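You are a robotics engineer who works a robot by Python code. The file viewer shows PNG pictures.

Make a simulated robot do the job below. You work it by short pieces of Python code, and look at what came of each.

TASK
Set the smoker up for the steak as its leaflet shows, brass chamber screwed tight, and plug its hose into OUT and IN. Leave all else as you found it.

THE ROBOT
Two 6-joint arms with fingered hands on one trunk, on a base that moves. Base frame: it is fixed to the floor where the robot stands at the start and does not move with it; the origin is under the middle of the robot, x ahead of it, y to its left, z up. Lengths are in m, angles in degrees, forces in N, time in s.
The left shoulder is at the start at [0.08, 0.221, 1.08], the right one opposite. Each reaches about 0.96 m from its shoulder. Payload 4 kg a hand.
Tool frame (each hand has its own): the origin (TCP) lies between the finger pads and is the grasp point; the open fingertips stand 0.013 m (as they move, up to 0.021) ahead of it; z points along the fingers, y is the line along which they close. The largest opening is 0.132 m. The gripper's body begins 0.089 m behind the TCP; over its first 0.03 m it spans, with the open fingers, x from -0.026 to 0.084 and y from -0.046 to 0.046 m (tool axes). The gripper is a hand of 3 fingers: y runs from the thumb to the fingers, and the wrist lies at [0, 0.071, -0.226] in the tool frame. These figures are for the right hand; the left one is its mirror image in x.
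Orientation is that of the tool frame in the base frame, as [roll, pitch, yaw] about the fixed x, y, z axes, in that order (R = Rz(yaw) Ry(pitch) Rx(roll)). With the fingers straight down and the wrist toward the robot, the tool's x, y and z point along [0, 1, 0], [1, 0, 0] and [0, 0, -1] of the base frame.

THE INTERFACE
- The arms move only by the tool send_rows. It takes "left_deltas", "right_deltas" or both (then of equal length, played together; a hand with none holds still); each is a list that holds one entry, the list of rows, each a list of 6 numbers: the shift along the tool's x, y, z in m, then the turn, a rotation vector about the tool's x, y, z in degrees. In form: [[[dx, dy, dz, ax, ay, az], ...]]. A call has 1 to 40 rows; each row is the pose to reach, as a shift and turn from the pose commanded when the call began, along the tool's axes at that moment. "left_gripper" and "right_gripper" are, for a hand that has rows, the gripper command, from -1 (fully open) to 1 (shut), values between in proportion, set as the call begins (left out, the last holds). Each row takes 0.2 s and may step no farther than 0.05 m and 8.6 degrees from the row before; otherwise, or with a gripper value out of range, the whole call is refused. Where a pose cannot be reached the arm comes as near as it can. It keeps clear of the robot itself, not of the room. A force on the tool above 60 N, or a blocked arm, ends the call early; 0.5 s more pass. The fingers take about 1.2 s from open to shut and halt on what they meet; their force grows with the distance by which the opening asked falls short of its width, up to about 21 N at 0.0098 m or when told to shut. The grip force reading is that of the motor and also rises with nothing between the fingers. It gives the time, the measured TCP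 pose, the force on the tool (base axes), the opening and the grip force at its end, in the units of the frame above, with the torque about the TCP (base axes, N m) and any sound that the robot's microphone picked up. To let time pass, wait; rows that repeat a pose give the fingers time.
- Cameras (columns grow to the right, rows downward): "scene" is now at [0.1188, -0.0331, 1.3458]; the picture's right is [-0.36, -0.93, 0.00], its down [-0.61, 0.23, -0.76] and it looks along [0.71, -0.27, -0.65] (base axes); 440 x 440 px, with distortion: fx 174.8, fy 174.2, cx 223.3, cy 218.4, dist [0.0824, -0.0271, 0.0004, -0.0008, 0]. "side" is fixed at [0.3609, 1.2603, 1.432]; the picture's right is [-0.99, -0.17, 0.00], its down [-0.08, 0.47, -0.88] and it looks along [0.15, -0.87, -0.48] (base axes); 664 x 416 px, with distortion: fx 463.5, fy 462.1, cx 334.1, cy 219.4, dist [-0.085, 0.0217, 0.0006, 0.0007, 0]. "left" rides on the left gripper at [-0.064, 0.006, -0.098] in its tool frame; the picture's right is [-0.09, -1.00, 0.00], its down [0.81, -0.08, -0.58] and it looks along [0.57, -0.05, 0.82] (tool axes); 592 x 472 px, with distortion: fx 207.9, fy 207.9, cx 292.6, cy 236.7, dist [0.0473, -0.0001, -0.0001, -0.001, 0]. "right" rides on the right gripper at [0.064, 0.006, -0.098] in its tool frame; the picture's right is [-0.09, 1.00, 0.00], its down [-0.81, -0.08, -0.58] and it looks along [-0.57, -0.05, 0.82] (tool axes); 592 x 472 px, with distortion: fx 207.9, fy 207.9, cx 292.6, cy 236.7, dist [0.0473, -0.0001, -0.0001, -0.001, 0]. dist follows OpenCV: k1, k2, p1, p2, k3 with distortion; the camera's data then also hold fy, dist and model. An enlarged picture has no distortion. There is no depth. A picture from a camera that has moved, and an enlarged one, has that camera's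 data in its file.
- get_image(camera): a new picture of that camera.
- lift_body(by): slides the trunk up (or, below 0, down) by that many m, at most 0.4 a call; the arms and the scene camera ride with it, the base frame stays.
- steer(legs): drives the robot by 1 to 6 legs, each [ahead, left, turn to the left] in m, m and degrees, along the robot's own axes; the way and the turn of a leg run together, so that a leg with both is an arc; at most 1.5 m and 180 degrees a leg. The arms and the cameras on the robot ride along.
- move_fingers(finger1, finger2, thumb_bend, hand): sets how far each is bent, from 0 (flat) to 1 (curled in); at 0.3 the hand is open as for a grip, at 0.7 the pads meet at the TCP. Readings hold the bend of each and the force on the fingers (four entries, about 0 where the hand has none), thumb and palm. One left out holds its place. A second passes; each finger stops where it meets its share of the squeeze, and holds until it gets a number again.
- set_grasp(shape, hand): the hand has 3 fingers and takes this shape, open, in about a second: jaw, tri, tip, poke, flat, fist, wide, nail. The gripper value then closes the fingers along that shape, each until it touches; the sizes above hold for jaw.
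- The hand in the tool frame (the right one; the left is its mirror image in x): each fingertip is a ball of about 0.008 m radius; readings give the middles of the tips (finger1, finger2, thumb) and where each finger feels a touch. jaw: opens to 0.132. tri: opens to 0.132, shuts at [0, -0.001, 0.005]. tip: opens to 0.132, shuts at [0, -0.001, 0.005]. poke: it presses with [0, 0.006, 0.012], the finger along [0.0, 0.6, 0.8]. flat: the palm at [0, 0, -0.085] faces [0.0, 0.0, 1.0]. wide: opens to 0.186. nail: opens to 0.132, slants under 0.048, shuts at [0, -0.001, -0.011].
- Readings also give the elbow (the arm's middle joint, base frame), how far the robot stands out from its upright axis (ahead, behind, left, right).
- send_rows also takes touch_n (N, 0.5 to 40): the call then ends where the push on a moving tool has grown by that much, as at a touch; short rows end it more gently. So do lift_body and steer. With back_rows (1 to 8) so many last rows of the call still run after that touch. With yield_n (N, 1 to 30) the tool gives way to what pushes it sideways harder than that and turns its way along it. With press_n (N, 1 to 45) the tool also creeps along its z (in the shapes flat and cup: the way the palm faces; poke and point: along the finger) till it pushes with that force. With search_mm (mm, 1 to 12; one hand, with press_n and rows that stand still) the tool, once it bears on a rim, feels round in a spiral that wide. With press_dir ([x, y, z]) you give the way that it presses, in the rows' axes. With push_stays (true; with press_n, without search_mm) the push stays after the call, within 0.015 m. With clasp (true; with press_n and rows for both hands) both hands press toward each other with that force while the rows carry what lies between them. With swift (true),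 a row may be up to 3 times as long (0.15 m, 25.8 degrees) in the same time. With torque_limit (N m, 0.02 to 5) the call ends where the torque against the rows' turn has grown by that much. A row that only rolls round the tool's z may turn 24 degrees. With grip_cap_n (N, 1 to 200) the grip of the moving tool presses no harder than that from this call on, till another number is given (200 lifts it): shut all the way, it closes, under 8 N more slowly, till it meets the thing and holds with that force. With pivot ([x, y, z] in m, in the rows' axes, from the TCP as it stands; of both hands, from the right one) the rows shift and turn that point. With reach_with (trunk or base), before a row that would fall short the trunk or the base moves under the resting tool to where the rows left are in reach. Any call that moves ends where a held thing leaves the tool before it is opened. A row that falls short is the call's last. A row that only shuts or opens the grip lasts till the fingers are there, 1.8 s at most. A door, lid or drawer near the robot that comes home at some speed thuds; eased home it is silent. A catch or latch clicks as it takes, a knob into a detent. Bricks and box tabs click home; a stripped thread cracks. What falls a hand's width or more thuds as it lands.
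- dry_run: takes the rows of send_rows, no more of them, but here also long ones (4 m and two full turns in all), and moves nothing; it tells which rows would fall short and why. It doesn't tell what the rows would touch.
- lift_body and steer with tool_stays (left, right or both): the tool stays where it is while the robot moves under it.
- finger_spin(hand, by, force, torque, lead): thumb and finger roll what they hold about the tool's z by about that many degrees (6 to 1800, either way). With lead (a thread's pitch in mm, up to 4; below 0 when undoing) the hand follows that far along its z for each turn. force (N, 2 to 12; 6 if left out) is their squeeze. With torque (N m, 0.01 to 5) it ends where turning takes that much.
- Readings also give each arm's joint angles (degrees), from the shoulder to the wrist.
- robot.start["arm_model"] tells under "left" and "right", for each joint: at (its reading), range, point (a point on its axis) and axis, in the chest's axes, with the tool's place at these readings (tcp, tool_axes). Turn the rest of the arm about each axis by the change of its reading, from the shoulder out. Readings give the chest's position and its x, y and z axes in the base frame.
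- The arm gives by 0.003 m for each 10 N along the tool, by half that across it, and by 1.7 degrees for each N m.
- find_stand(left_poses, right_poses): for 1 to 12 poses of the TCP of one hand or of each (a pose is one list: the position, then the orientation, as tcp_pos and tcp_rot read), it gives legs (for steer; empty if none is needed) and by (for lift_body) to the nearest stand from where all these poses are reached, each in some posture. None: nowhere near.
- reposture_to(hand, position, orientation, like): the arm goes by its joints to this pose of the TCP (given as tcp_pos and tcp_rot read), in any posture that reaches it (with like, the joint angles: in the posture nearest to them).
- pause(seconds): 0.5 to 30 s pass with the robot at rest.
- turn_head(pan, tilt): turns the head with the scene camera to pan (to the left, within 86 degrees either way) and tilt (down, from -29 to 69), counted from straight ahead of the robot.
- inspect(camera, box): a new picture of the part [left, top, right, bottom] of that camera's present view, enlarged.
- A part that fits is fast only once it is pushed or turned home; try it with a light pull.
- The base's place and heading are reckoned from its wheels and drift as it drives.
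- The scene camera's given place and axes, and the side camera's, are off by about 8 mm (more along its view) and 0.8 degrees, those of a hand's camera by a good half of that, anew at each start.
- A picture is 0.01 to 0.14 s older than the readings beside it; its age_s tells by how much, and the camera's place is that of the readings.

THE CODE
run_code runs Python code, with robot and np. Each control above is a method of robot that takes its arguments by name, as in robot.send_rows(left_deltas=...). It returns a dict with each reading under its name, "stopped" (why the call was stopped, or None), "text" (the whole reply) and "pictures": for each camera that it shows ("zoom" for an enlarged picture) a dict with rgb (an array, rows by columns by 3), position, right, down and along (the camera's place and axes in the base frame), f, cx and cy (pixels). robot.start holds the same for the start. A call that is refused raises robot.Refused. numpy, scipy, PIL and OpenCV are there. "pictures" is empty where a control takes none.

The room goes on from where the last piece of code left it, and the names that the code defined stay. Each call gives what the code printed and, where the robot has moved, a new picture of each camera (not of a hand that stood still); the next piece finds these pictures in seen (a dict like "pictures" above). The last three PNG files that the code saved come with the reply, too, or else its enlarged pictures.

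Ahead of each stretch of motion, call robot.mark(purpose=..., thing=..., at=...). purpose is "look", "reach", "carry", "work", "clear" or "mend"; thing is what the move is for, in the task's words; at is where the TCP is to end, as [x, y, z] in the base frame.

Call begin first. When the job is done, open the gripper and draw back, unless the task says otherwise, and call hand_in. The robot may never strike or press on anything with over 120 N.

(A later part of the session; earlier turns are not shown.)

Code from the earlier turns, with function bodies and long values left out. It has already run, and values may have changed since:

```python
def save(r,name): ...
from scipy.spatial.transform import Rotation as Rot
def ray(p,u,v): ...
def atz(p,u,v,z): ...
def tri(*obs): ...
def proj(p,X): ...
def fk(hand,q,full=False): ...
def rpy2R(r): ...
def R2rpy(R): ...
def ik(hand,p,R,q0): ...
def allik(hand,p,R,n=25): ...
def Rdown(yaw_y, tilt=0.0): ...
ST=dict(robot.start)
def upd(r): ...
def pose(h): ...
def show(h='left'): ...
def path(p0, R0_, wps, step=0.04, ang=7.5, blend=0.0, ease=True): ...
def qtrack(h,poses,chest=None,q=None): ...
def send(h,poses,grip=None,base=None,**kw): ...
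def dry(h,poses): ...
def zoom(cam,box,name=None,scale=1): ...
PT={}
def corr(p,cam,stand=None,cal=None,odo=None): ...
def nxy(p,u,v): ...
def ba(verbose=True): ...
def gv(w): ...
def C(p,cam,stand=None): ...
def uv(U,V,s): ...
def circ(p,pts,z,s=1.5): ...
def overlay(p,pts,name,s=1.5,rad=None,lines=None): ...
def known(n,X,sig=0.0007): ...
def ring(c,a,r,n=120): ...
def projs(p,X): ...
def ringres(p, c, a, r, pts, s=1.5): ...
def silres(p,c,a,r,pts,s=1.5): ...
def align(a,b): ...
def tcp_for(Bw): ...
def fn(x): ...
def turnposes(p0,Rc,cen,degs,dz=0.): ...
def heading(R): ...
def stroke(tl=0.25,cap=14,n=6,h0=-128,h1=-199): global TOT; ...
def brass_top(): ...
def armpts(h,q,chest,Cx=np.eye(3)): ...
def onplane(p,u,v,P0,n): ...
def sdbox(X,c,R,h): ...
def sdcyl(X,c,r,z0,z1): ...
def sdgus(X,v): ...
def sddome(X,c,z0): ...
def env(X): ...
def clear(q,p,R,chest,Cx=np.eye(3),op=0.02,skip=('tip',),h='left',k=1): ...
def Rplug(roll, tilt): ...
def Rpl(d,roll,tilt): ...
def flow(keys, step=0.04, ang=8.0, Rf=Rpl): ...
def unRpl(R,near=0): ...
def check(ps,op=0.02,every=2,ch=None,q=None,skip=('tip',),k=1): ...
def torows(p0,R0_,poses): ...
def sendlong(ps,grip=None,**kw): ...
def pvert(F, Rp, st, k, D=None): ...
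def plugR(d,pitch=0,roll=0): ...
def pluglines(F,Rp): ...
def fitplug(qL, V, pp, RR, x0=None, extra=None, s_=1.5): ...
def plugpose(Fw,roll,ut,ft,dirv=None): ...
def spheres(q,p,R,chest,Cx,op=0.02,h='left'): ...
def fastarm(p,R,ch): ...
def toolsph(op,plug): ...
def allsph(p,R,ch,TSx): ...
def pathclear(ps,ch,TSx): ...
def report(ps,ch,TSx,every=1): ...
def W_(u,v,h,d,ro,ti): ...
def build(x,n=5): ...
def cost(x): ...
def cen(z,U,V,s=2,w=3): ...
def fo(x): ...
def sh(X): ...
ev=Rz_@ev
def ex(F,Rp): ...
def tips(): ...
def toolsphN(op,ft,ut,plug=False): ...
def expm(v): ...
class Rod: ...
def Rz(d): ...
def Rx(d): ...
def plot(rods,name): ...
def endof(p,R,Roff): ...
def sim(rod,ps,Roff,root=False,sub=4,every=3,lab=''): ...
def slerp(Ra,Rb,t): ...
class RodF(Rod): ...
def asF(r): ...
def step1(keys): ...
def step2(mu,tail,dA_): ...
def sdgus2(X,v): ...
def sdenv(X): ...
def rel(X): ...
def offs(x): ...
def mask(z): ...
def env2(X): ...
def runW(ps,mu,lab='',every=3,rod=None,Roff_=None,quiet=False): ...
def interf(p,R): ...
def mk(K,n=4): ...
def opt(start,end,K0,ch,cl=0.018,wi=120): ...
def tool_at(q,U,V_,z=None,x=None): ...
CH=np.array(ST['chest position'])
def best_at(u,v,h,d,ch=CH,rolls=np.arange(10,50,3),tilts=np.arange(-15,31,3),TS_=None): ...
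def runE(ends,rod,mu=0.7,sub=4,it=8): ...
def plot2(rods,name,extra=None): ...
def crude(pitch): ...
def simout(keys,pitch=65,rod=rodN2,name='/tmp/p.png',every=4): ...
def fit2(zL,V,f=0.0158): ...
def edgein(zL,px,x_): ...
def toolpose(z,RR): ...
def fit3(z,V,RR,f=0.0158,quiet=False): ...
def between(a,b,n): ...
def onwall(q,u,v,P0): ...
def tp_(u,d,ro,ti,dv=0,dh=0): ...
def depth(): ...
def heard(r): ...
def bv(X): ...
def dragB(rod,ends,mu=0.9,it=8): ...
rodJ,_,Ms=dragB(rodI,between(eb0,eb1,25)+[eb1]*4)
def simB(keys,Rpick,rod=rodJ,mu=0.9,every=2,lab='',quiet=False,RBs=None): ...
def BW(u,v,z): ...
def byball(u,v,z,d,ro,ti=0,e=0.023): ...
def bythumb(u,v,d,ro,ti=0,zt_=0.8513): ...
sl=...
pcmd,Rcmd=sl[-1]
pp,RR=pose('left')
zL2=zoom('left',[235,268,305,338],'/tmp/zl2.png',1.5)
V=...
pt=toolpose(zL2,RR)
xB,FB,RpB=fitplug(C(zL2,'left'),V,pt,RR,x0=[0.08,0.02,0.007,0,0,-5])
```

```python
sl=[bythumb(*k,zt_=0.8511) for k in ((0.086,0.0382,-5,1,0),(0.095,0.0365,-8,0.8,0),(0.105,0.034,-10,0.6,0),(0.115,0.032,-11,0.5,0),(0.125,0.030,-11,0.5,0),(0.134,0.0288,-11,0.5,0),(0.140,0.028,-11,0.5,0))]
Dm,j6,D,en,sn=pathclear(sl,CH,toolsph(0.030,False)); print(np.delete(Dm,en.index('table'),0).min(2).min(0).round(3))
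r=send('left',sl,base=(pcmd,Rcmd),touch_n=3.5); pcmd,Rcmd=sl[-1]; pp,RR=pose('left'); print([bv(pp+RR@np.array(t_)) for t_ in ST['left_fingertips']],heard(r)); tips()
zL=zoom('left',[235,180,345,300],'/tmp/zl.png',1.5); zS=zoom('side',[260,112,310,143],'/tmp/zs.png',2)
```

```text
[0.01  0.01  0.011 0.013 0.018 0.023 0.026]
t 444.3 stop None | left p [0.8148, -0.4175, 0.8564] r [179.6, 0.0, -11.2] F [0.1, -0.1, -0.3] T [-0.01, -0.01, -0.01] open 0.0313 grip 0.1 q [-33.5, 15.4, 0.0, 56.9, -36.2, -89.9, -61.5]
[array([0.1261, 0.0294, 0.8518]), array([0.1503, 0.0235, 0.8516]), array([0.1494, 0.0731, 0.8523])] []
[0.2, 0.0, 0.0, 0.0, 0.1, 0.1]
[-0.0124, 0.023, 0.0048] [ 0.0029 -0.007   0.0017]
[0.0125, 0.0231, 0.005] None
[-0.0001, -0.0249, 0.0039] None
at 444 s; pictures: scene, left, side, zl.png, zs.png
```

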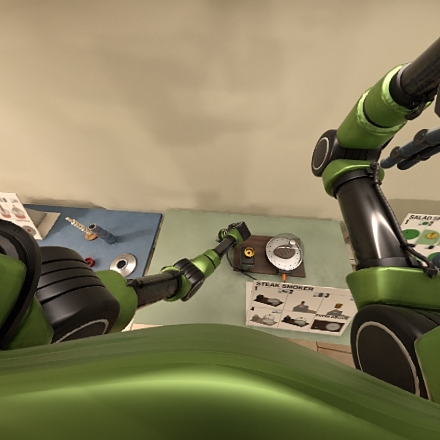

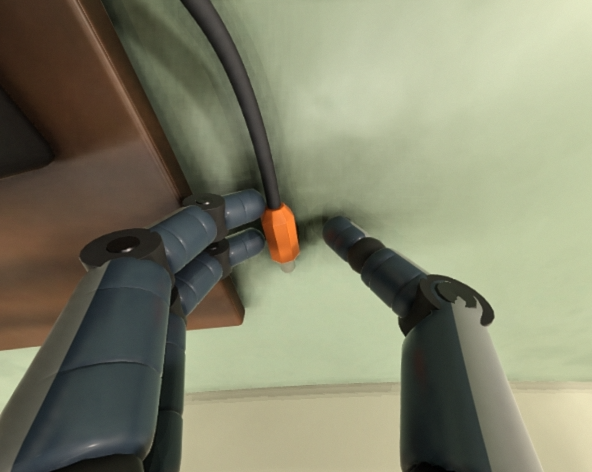

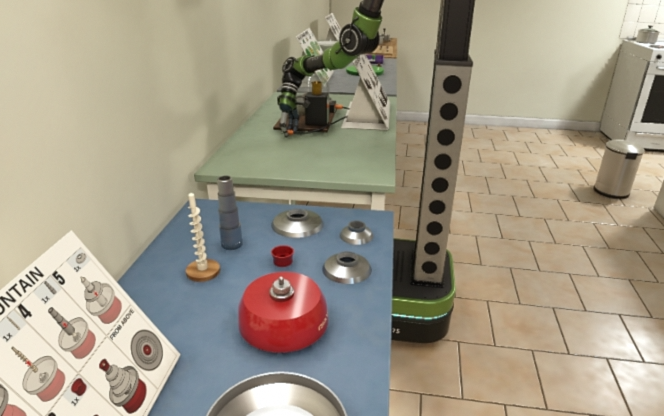

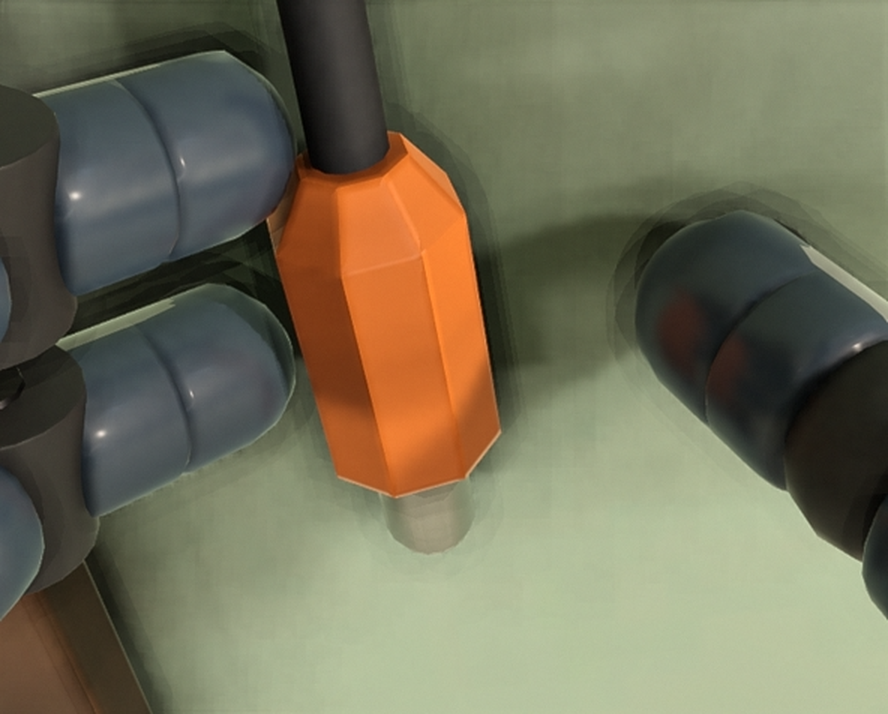

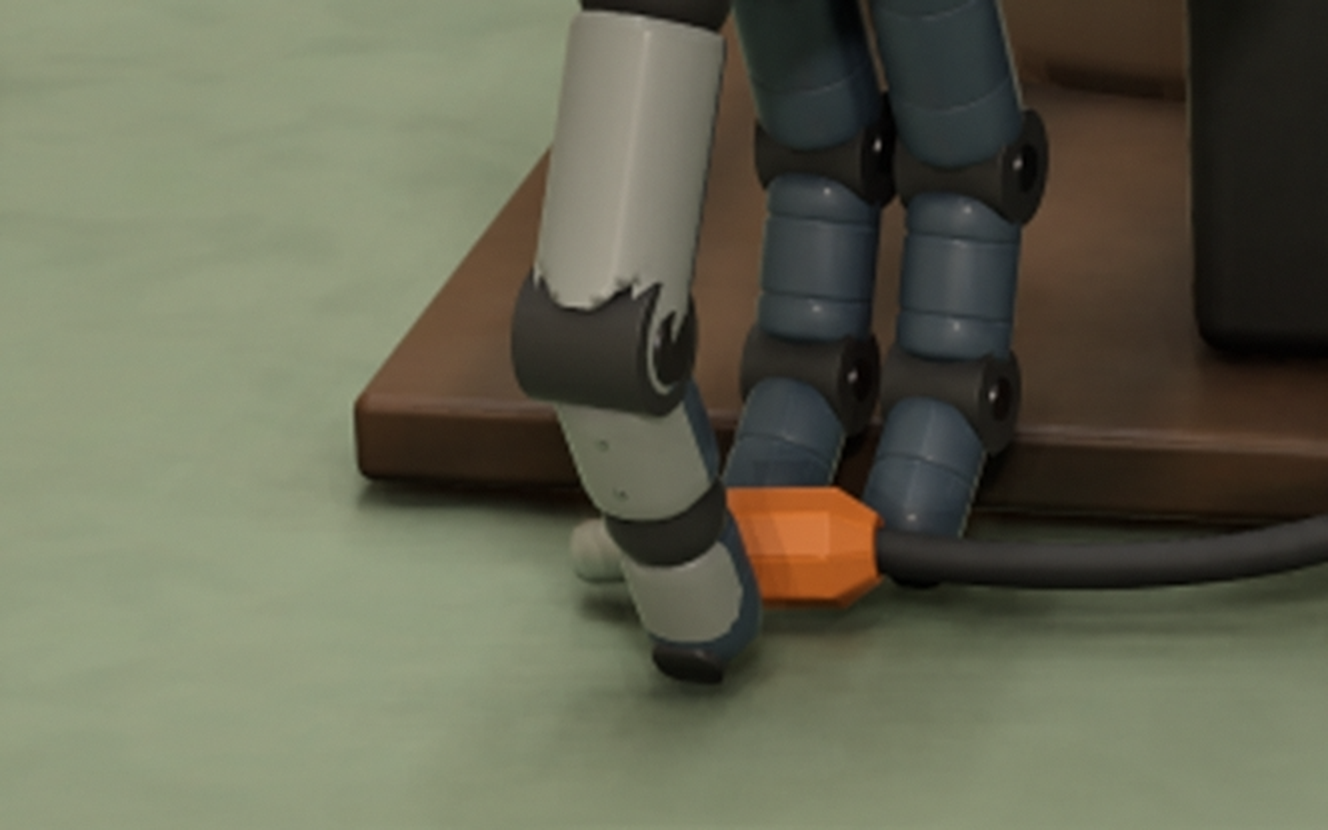

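```python
V={('f',-2):(337,478),('f',-1):(393,497),('f',1):(466,478),('f',2):(500,432),('r',-2):(277,257),('r',-1):(343,277),('r',1):(423,258),('r',2):(467,213),('t',-2):(300,177),('t',-1):(336,188),('t',1):(383,178),('t',2):(408,152)}
pt=toolpose(zL,RR); xB,FB,RpB=fitplug(C(zL,'left'),V,pt,RR,x0=[0.02,0.005,0.007,0,0,15])
print(FB.round(4),bv(FB),bv(FB-RpB[:,0]*0.033),Rot.from_matrix(RpB).as_euler('xyz',degrees=True).round(1),'tcp',pt.round(4))
```

```text
plug in tool [0.0191 0.0033 0.007 ] [-13.3   4.6  12.9] res 2.6
[ 0.8331 -0.4244  0.8492] [0.1616 0.0413 0.8492] [0.1287 0.0417 0.8519] [-13.7   4.7   1.6] tcp [ 0.815  -0.4174  0.8562]
at 444 s; pictures: none, as the robot has not moved
```

```python
Rg=Rpl(1.6,8.5,4.5); pg=FB-Rg@np.array([0.0145,0.0025,0.005]); pg[2]=0.8508-(Rg@np.array([0,-0.0195,0.004]))[2]; print(pg.round(4),'plug in tool',(Rg.T@(FB-pg)).round(4))
ps=[(pt+(pg-pt)*t,slerp(RR,Rg,t)) for t in (0.15,0.4,0.65,0.88,1.0,1.0)]; report(ps[-1:],CH,toolsph(0.022,False))
r=send('left',ps,base=(pt,RR),grip=gv(0.023),touch_n=3.5); pcmd,Rcmd=ps[-1]; pp,RR=pose('left'); print([bv(pp+RR@np.array(t_)) for t_ in ST['left_fingertips']],heard(r)); tips()
zL=zoom('left',[250,180,340,280],'/tmp/zl.png',1.5); zS=zoom('side',[260,112,310,143],'/tmp/zs.png',2)
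```

```text
[ 0.8189 -0.4214  0.8576] plug in tool [0.0147 0.0021 0.0077]
0 [ 0.149  0.309 -0.019] [2. 9. 4.] j6 93 D 0.672 [('table', 'finger', -0.004), ('smoker', 'finger', 0.044), ('brass', 'wrist', 0.068)]
t 446.2 stop None | left p [0.8205, -0.4224, 0.858] r [171.7, 4.4, 1.0] F [0.5, -1.7, 3.1] T [0.02, 0.02, 0.03] open 0.0216 grip 0.1 q [-28.4, 18.5, 0.0, 54.0, -25.1, -92.5, -58.0]
[array([0.1364, 0.0247, 0.8566]), array([0.1604, 0.0231, 0.8541]), array([0.1494, 0.0624, 0.852 ])] []
[0.1, 0.0, 0.1, 0.1, 2.9, 0.1]
[-0.0121, 0.0188, 0.0051] None
[0.0121, 0.0197, 0.0059] None
[0.0003, -0.0193, 0.0032] [ 0.0044 -0.0006  0.0107]
at 446 s; pictures: scene, left, side, zl.png, zs.png
```

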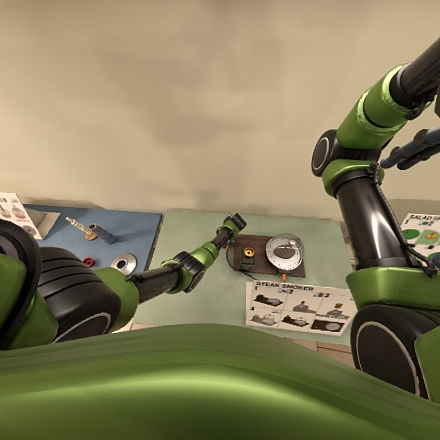

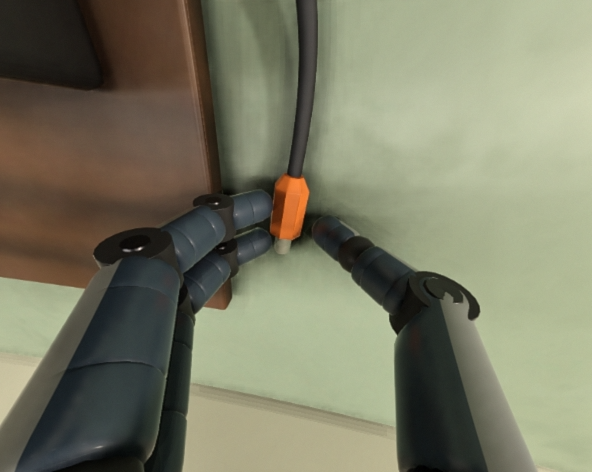

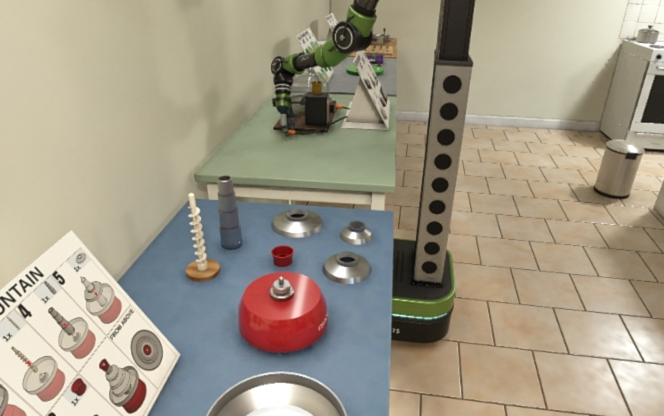

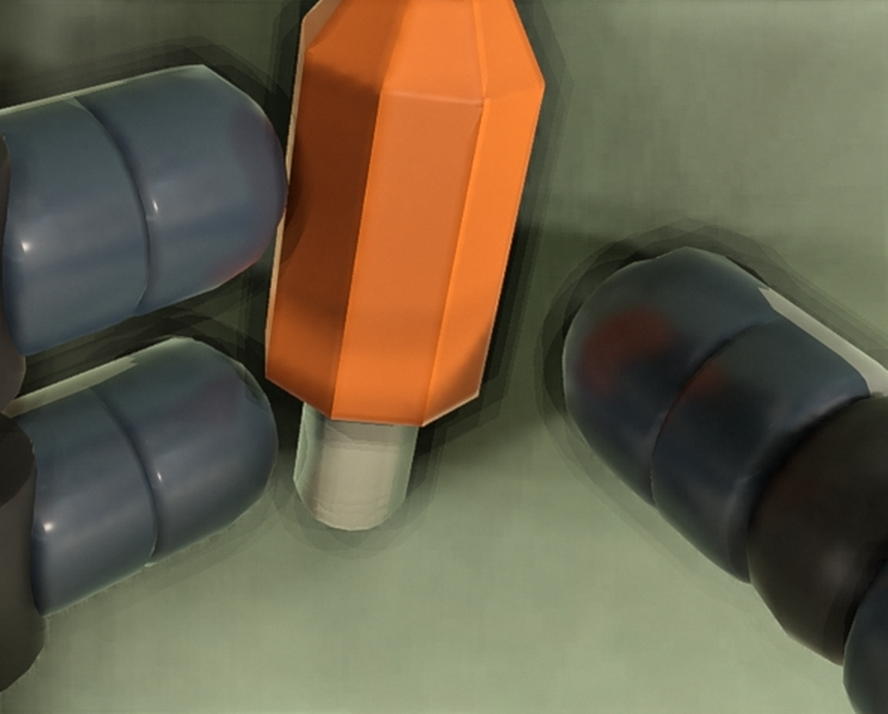

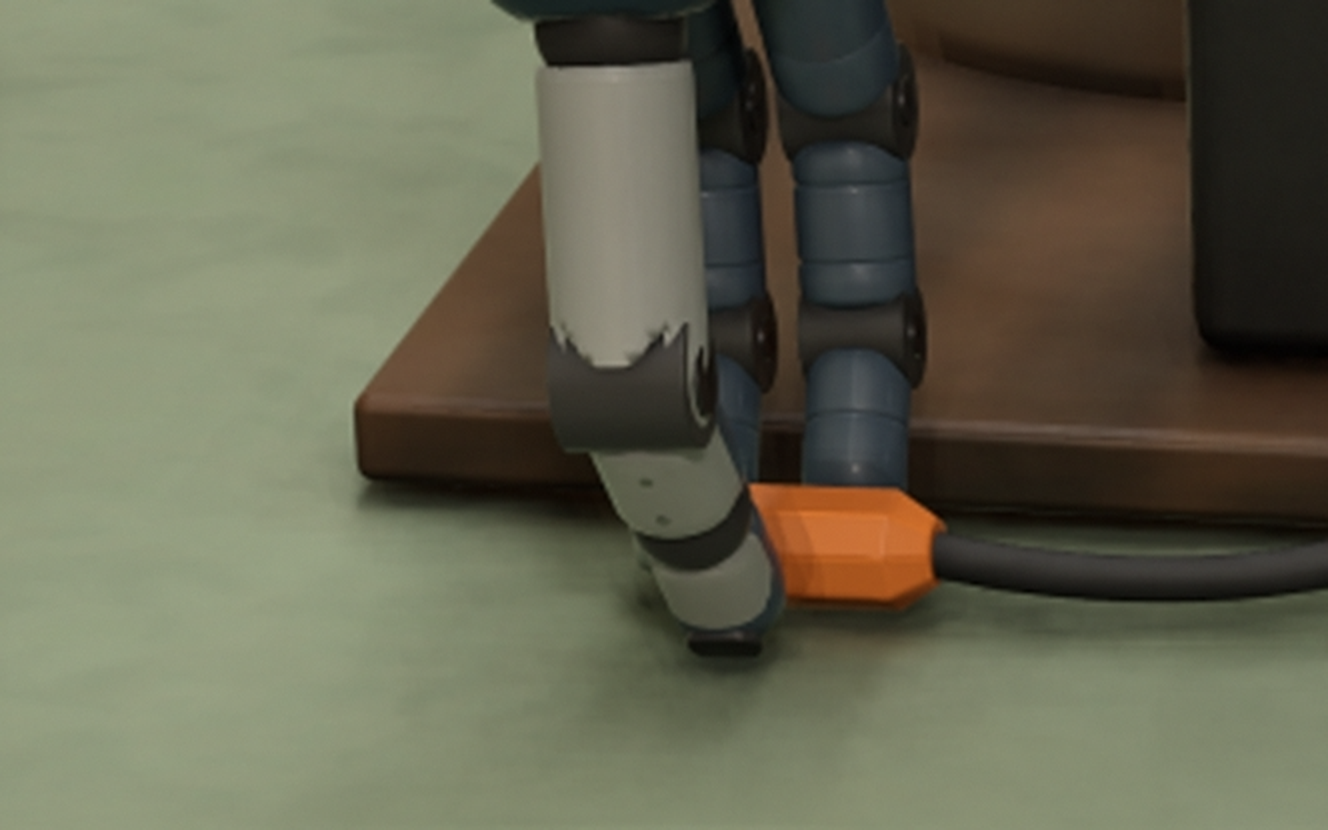

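```python
V={('f',-2):(266,377),('f',-1):(331,419),('f',1):(422,426),('f',2):(479,395),('r',-2):(306,52),('r',-1):(381,92),('r',1):(484,100),('r',2):(545,87),('r',-3):(303,22)}
pt=toolpose(zL,RR); xB,FB,RpB=fitplug(C(zL,'left'),V,pt,RR,x0=[0.006,0.003,0.008,0,0,0])
print(FB.round(4),bv(FB),bv(FB-RpB[:,0]*0.033),Rot.from_matrix(RpB).as_euler('xyz',degrees=True).round(1),'tcp',pt.round(4),'cmd',pcmd.round(4))
qS_=C(zS,'side',0); print('side tail px',((projs(qS_,[FB-RpB[:,0]*0.033,pt+RR@np.array([-0.012,0.019,0.005])])+.5)*2-.5).round())
```

```text
plug in tool [0.0045 0.0042 0.0087] [-5.3 -0.9 -3.8] res 2.6
[ 0.824  -0.4279  0.8491] [0.1524 0.0381 0.8491] [0.1196 0.041  0.8507] [-13.8   2.9  -2.6] tcp [ 0.82   -0.4225  0.8573] cmd [ 0.8189 -0.4214  0.8576]
side tail px [[944. 556.]
 [855. 481.]]
at 446 s; pictures: none, as the robot has not moved
```

```python
Rg=Rpl(-1,7.5,3.3); pg=FB-Rg@np.array([0.0148,0.0028,0.007]); pg[2]=0.8519-(Rg@np.array([0,-0.0195,0.004]))[2]; print(pg.round(4),'plug in tool',(Rg.T@(FB-pg)).round(4))
ps=[(pcmd+(pg-pcmd)*t+[0,0,0.0006*(t<1)],slerp(Rcmd,Rg,t)) for t in (0.1,0.4,0.7,1.0,1.0)]
r=send('left',ps,base=(pcmd,Rcmd),touch_n=3.5); pcmd,Rcmd=ps[-1]; pp,RR=pose('left'); print([bv(pp+RR@np.array(t_)) for t_ in ST['left_fingertips']],heard(r)); tips()
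zL=zoom('left',[250,180,340,280],'/tmp/zl.png',1.5); zS=zoom('side',[260,112,310,143],'/tmp/zs.png',2)
```

```text
[ 0.8097 -0.4238  0.8584] plug in tool [0.0149 0.0025 0.0089]
t 447.5 stop None | left p [0.8112, -0.4233, 0.8585] r [172.7, 3.1, -1.5] F [1.0, 1.1, 3.6] T [0.06, -0.06, -0.04] open 0.0231 grip 0.2 q [-30.0, 16.2, 0.0, 57.3, -26.8, -92.6, -58.7]
[array([0.1263, 0.0248, 0.8565]), array([0.1503, 0.0222, 0.8545]), array([0.1404, 0.0648, 0.8515])] []
[0.1, 0.1, 0.1, 0.1, 3.0, 0.0]
[-0.0121, 0.0188, 0.0051] None
[0.0121, 0.0197, 0.0059] None
[-0.0004, -0.0222, 0.0042] [ 0.0054 -0.0019  0.0108]
at 448 s; pictures: scene, left, side, zl.png, zs.png
```

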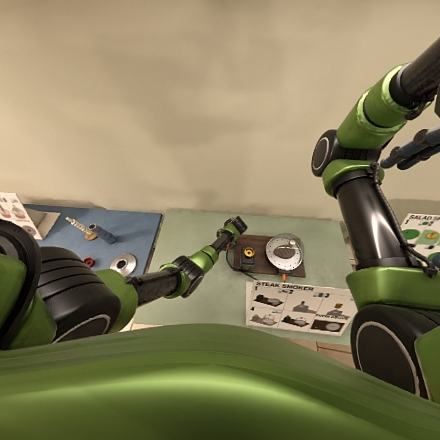

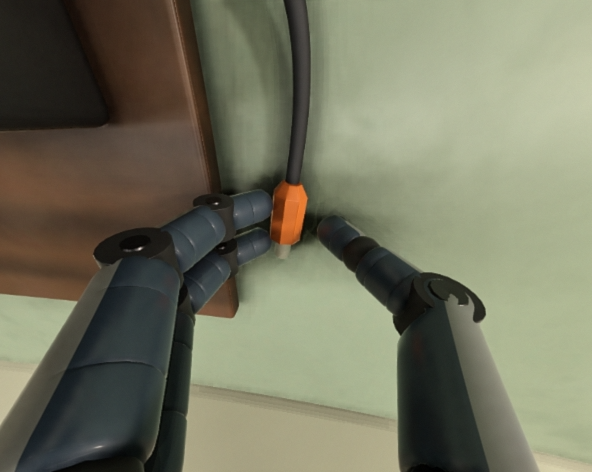

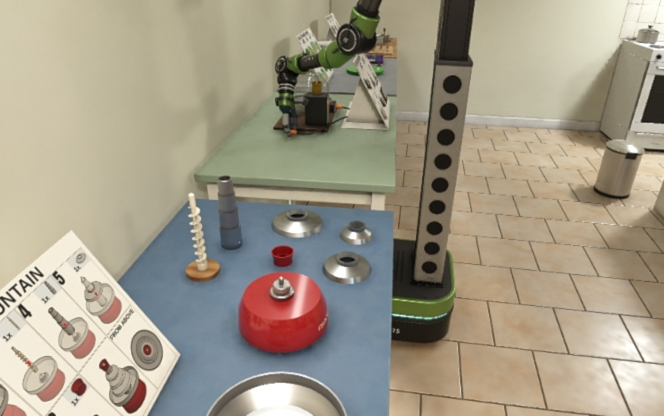

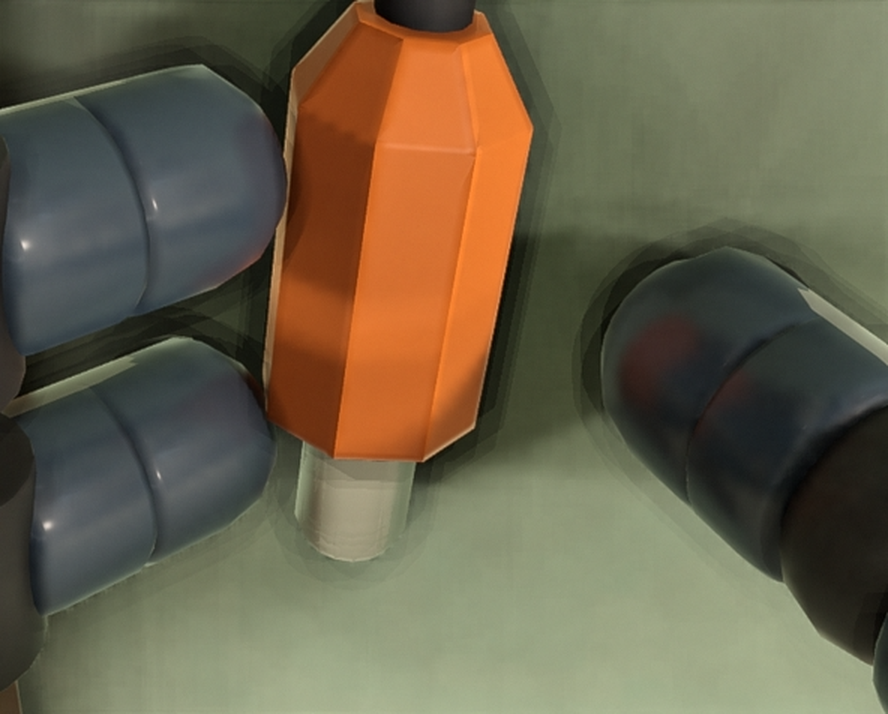

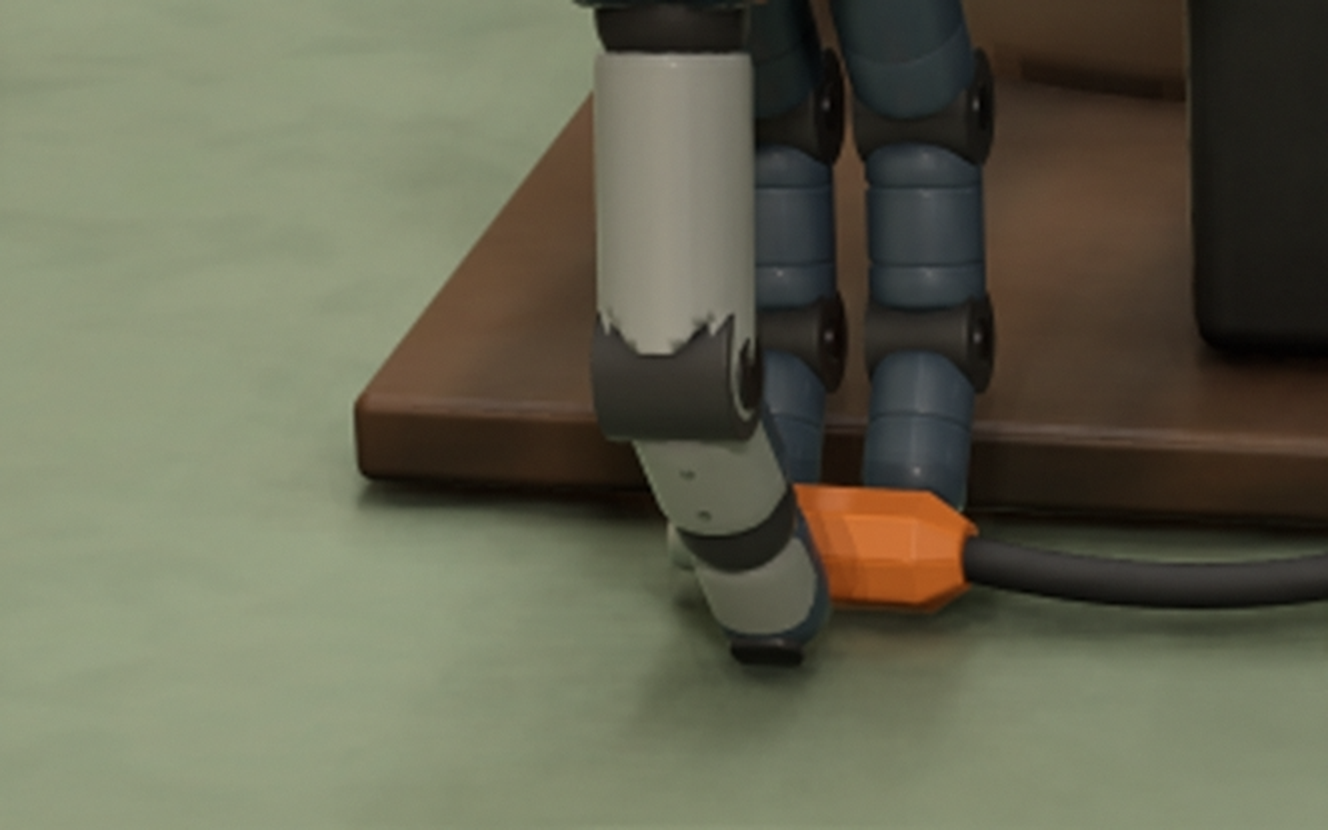

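```python
V={('f',-2):(270,420),('f',-1):(335,459),('f',1):(424,461),('f',2):(475,429),('r',-2):(299,106),('r',-1):(375,143),('r',1):(476,152),('r',2):(533,128),('r',-3):(292,68),('t',-1):(403,37),('t',1):(463,45),('t',2):(491,33),('t',-2):(364,22)}
pt=toolpose(zL,RR); xB,FB,RpB=fitplug(C(zL,'left'),V,pt,RR,x0=[0.009,0.003,0.008,0,0,0])
print(FB.round(4),bv(FB),Rot.from_matrix(RpB).as_euler('xyz',degrees=True).round(1),'tcp',pt.round(4))
def EB(u,v,z,head,pitch,roll):
    R_=plugR(head,pitch,roll); return BW(u,v,z)-R_[:,0]*0.033,R_
hist=[(rodJ.P[-2].copy(),rodJ.R[-1].copy()),EB(0.066,0.06,0.85,0,18,-19),EB(0.139,0.0096,0.849,-10,0,-23),EB(0.156,0.0375,0.849,-10,0,-20),EB(0.1616,0.041,0.8495,1.6,4.7,-14),EB(*bv(FB),-3,2.5,-15)]
seq=[]
for a,b in zip(hist[:-1],hist[1:]): seq+=between(a,b,10)
rodB,outs,Ms=dragB(rodJ,seq+[hist[-1]]*4,mu=0.5); print('now',Ms[-1].round(3)); k=np.argmin(np.abs((rodB.X-PT['wedgeBL'])@ev)); print('at rib',rodB.X[k].round(3))
for u_ in (0.16,0.148,0.135):
    for hd_,ro_ in ((-4,-20),(-12,-20)):
        e1=EB(u_,-0.004,0.866,hd_,0,ro_); rw,_,Ms=dragB(rodB,between(hist[-1],EB(u_,0.02,0.872,hd_,0,ro_),5)+between(EB(u_,0.02,0.872,hd_,0,ro_),e1,5)+[e1]*3,mu=0.5); print(u_,hd_,ro_,Ms[-1].round(3))
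plot2([rodB.P,rw.P],'/tmp/p.png')
```

```text
plug in tool [0.0091 0.0044 0.0099] [-7.7 -0.9 -2.8] res 4.0
[ 0.8203 -0.4291  0.8485] [0.1486 0.0371 0.8485] [-15.2   1.8  -4.1] tcp [ 0.8118 -0.4232  0.8583]
now [ 0.01  -0.048 -0.174  0.003 -0.    -0.   ]
at rib [ 0.617 -0.629  0.873]
0.16 -4 -20 [ 0.281  0.274 -0.257  0.004 -0.009 -0.022]
0.16 -12 -20 [ 0.2    0.163 -0.252  0.004 -0.008 -0.012]
0.148 -4 -20 [ 0.335  0.346 -0.263  0.004 -0.009 -0.026]
0.148 -12 -20 [ 0.265  0.235 -0.256  0.004 -0.008 -0.016]
0.135 -4 -20 [ 0.381  0.417 -0.268  0.004 -0.009 -0.03 ]
0.135 -12 -20 [ 0.323  0.317 -0.262  0.004 -0.008 -0.021]
at 448 s; pictures: p.png
```

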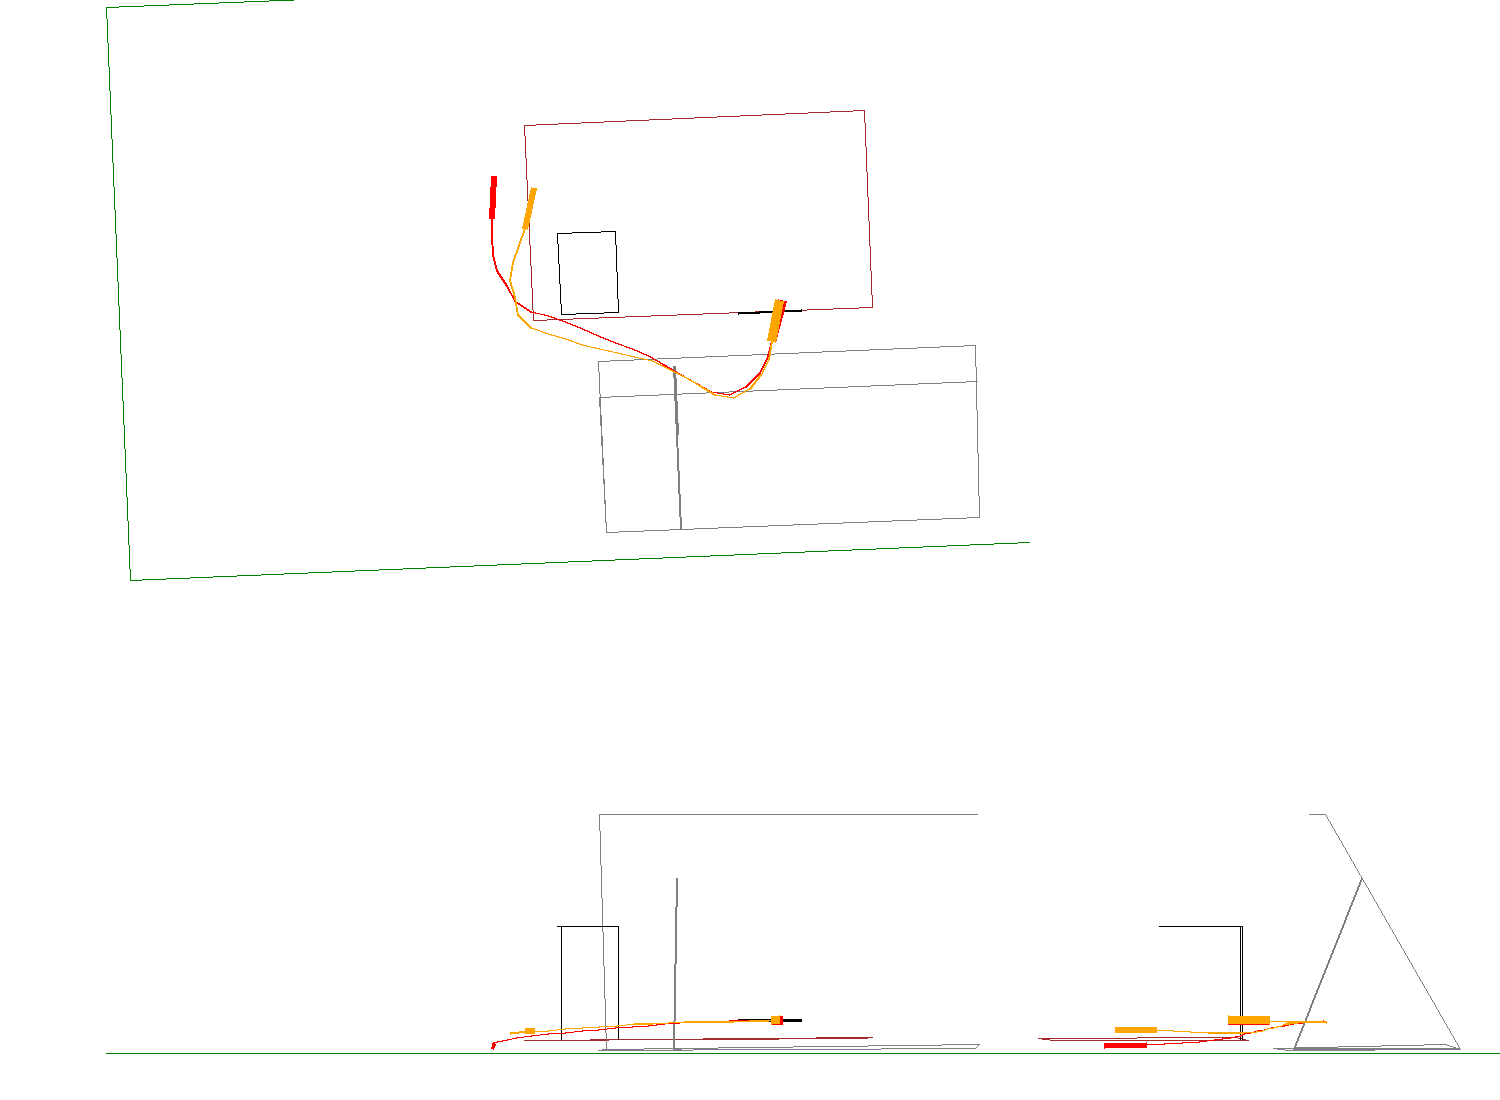

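```python
Rg=Rpl(-3.5,3,1.5); pg=FB-Rg@np.array([0.0165,0.0005,0.007]); pg[2]=0.8518-(Rg@np.array([0,-0.0195,0.004]))[2]; print(pg.round(4),'plug in tool',(Rg.T@(FB-pg)).round(4))
ps=[(pcmd+(pg-pcmd)*np.array([t*t,min(1,t*1.6),t])+[0,0,0.001*(t<1)],slerp(Rcmd,Rg,t)) for t in (0.2,0.5,0.8,1.0,1.0)]
r=send('left',ps,base=(pcmd,Rcmd),touch_n=3.5); pcmd,Rcmd=ps[-1]; pp,RR=pose('left'); print([bv(pp+RR@np.array(t_)) for t_ in ST['left_fingertips']],heard(r)); tips()
zL=zoom('left',[250,180,340,280],'/tmp/zl.png',1.5); zS=zoom('side',[260,112,310,143],'/tmp/zs.png',2)
```

```text
[ 0.8041 -0.4272  0.8568] plug in tool [0.0165 0.0005 0.0079]
t 448.8 stop None | left p [0.8046, -0.4281, 0.8553] r [177.2, 1.3, -3.6] F [2.2, -0.2, 2.5] T [0.01, 0.02, -0.03] open 0.0231 grip 0.1 q [-33.5, 16.4, 0.0, 55.9, -31.0, -93.4, -56.4]
[array([0.1189, 0.0211, 0.8514]), array([0.1428, 0.0176, 0.8501]), array([0.1348, 0.0589, 0.8506])] []
[0.0, 0.1, 0.0, 0.0, 2.2, 0.1]
[-0.0121, 0.0188, 0.0051] None
[0.0121, 0.0197, 0.0059] None
[-0.0002, -0.0204, 0.0037] [ 0.0057 -0.0015  0.0104]
at 449 s; pictures: scene, left, side, zl.png, zs.png
```

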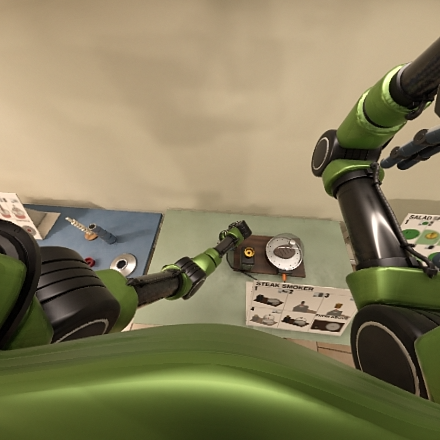

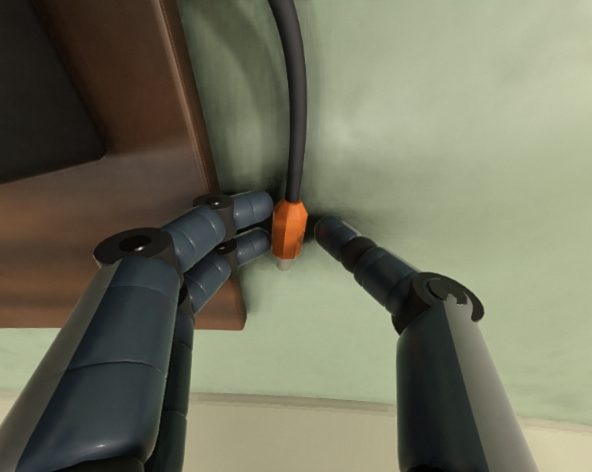

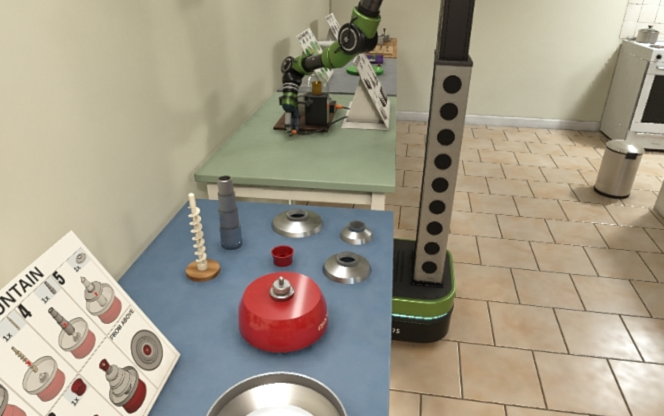

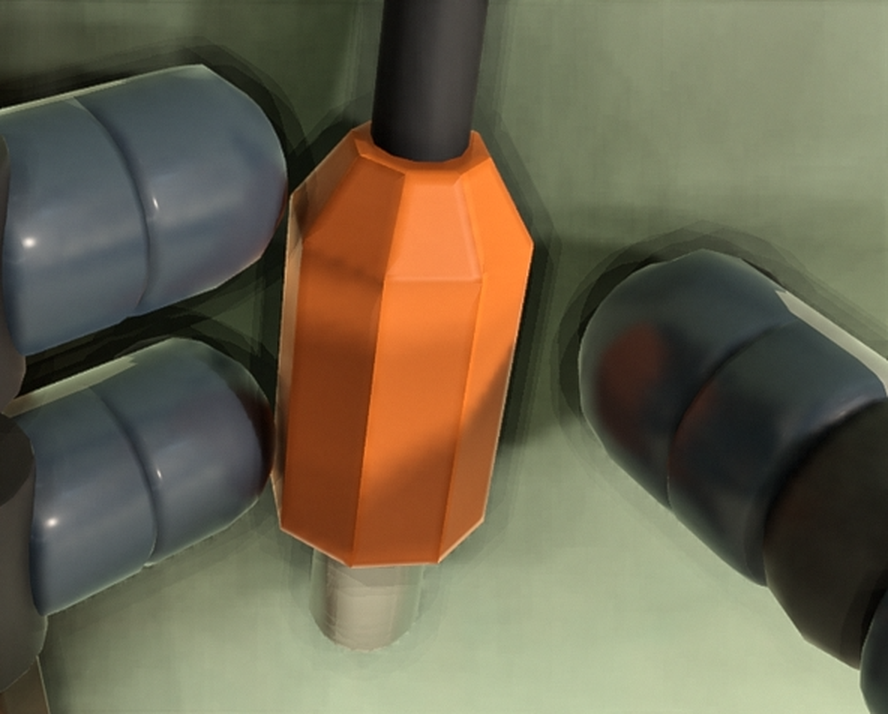

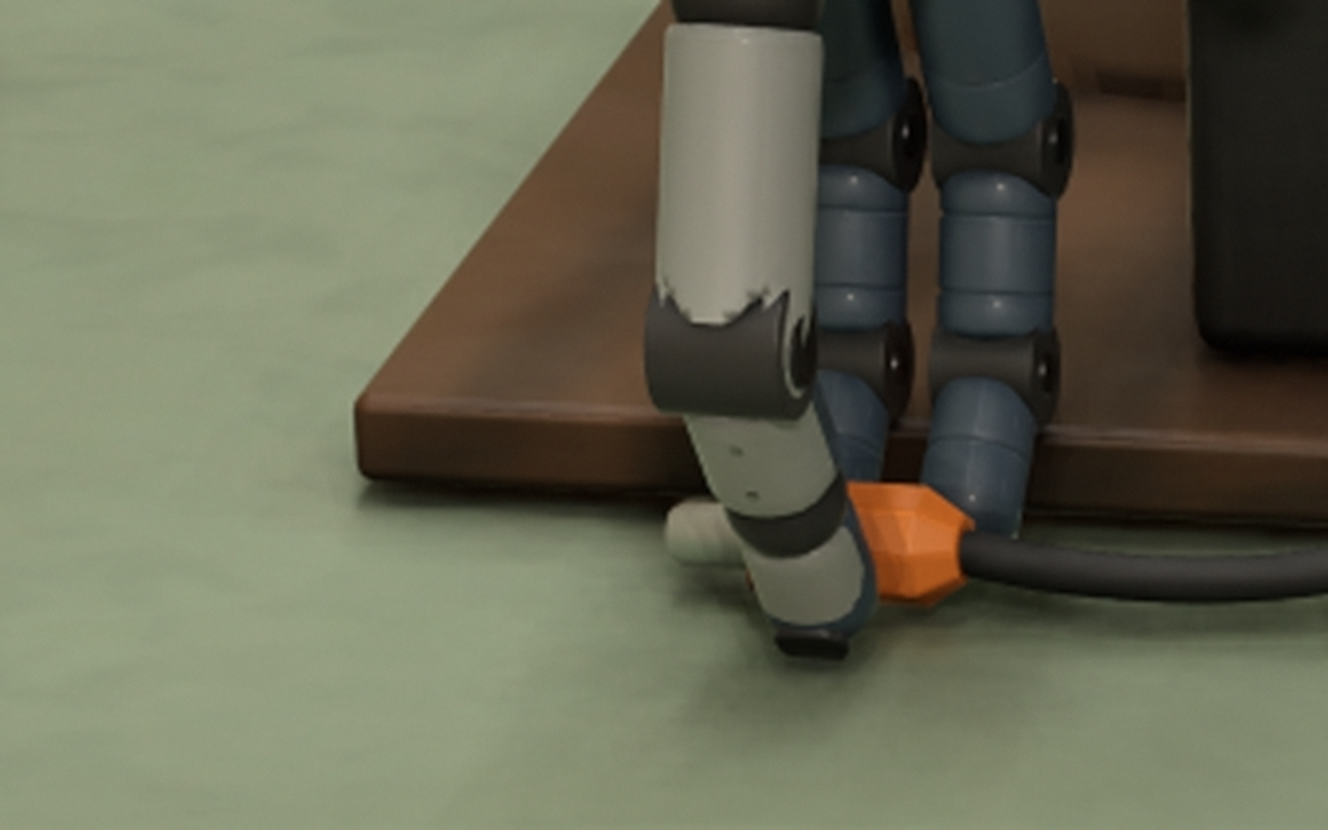

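```python
V={('f',-2):(281,528),('f',-1):(351,566),('f',1):(439,562),('f',2):(484,520),('r',-2):(302,239),('r',-1):(385,279),('r',1):(484,279),('r',2):(533,243),('r',-3):(290,194),('t',-1):(404,174),('t',1):(463,176),('t',2):(489,156),('t',-2):(357,153),('t',-3):(352,130),('t',3):(479,133)}
xB,FB,RpB=fit3(zL,V,RR,None); pt=toolpose(zL,RR)
print(FB.round(4),bv(FB),Rot.from_matrix(RpB).as_euler('xyz',degrees=True).round(1),'tcp',pt.round(4))
```

```text
plug in tool [0.0167 0.0028 0.0074] [-11.6   1.1  -1.3] res 4.4
  balls on the flats (along, side, up) mm [[-28.4, -15.7, -1.3], [-4.4, -15.3, -0.7], [-17.2, 13.6, 6.2]]
[ 0.8223 -0.4318  0.8491] [0.1505 0.0343 0.8491] [-14.4   2.3  -5. ] tcp [ 0.8059 -0.4276  0.8568]
at 449 s; pictures: none, as the robot has not moved
```

```python
pg2=pcmd+Rcmd@np.array([0.0022,0.0008,-0.0004])
r=send('left',[(pg2+[0,0,0.0008],Rcmd),(pg2,Rcmd)],base=(pcmd,Rcmd))
r=send('left',[(pg2,Rcmd)]*6,base=(pg2,Rcmd),grip=1,grip_cap_n=6); pcmd=pg2; tips(); pp,RR=pose('left')
zL=zoom('left',[250,180,340,280],'/tmp/zl.png',1.5); zS=zoom('side',[260,112,310,143],'/tmp/zs.png',2)
```

```text
t 449.5 stop None | left p [0.8076, -0.4283, 0.8551] r [177.2, 1.5, -3.6] F [0.2, 1.1, 1.8] T [0.02, 0.01, 0.04] open 0.0218 grip 0.0 q [-33.5, 16.8, 0.0, 55.4, -31.0, -93.5, -56.3]
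t 451.0 stop None | left p [0.8076, -0.428, 0.8546] r [177.1, 1.4, -3.7] F [0.2, 0.2, 0.5] T [-0.02, 0.0, 0.03] open 0.0138 grip 6.1 q [-33.5, 16.7, 0.0, 55.4, -31.0, -93.4, -56.3]
[2.4, 3.0, 0.1, 0.0, 6.4, 0.0]
[-0.0127, 0.0146, 0.0053] [ 0.0021 -0.0067  0.0009]
[0.0118, 0.0139, 0.006] [-0.001  -0.0059  0.    ]
[0.0003, -0.016, 0.0043] [0.0005 0.0055 0.0015]
at 451 s; pictures: scene, left, side, zl.png, zs.png
```

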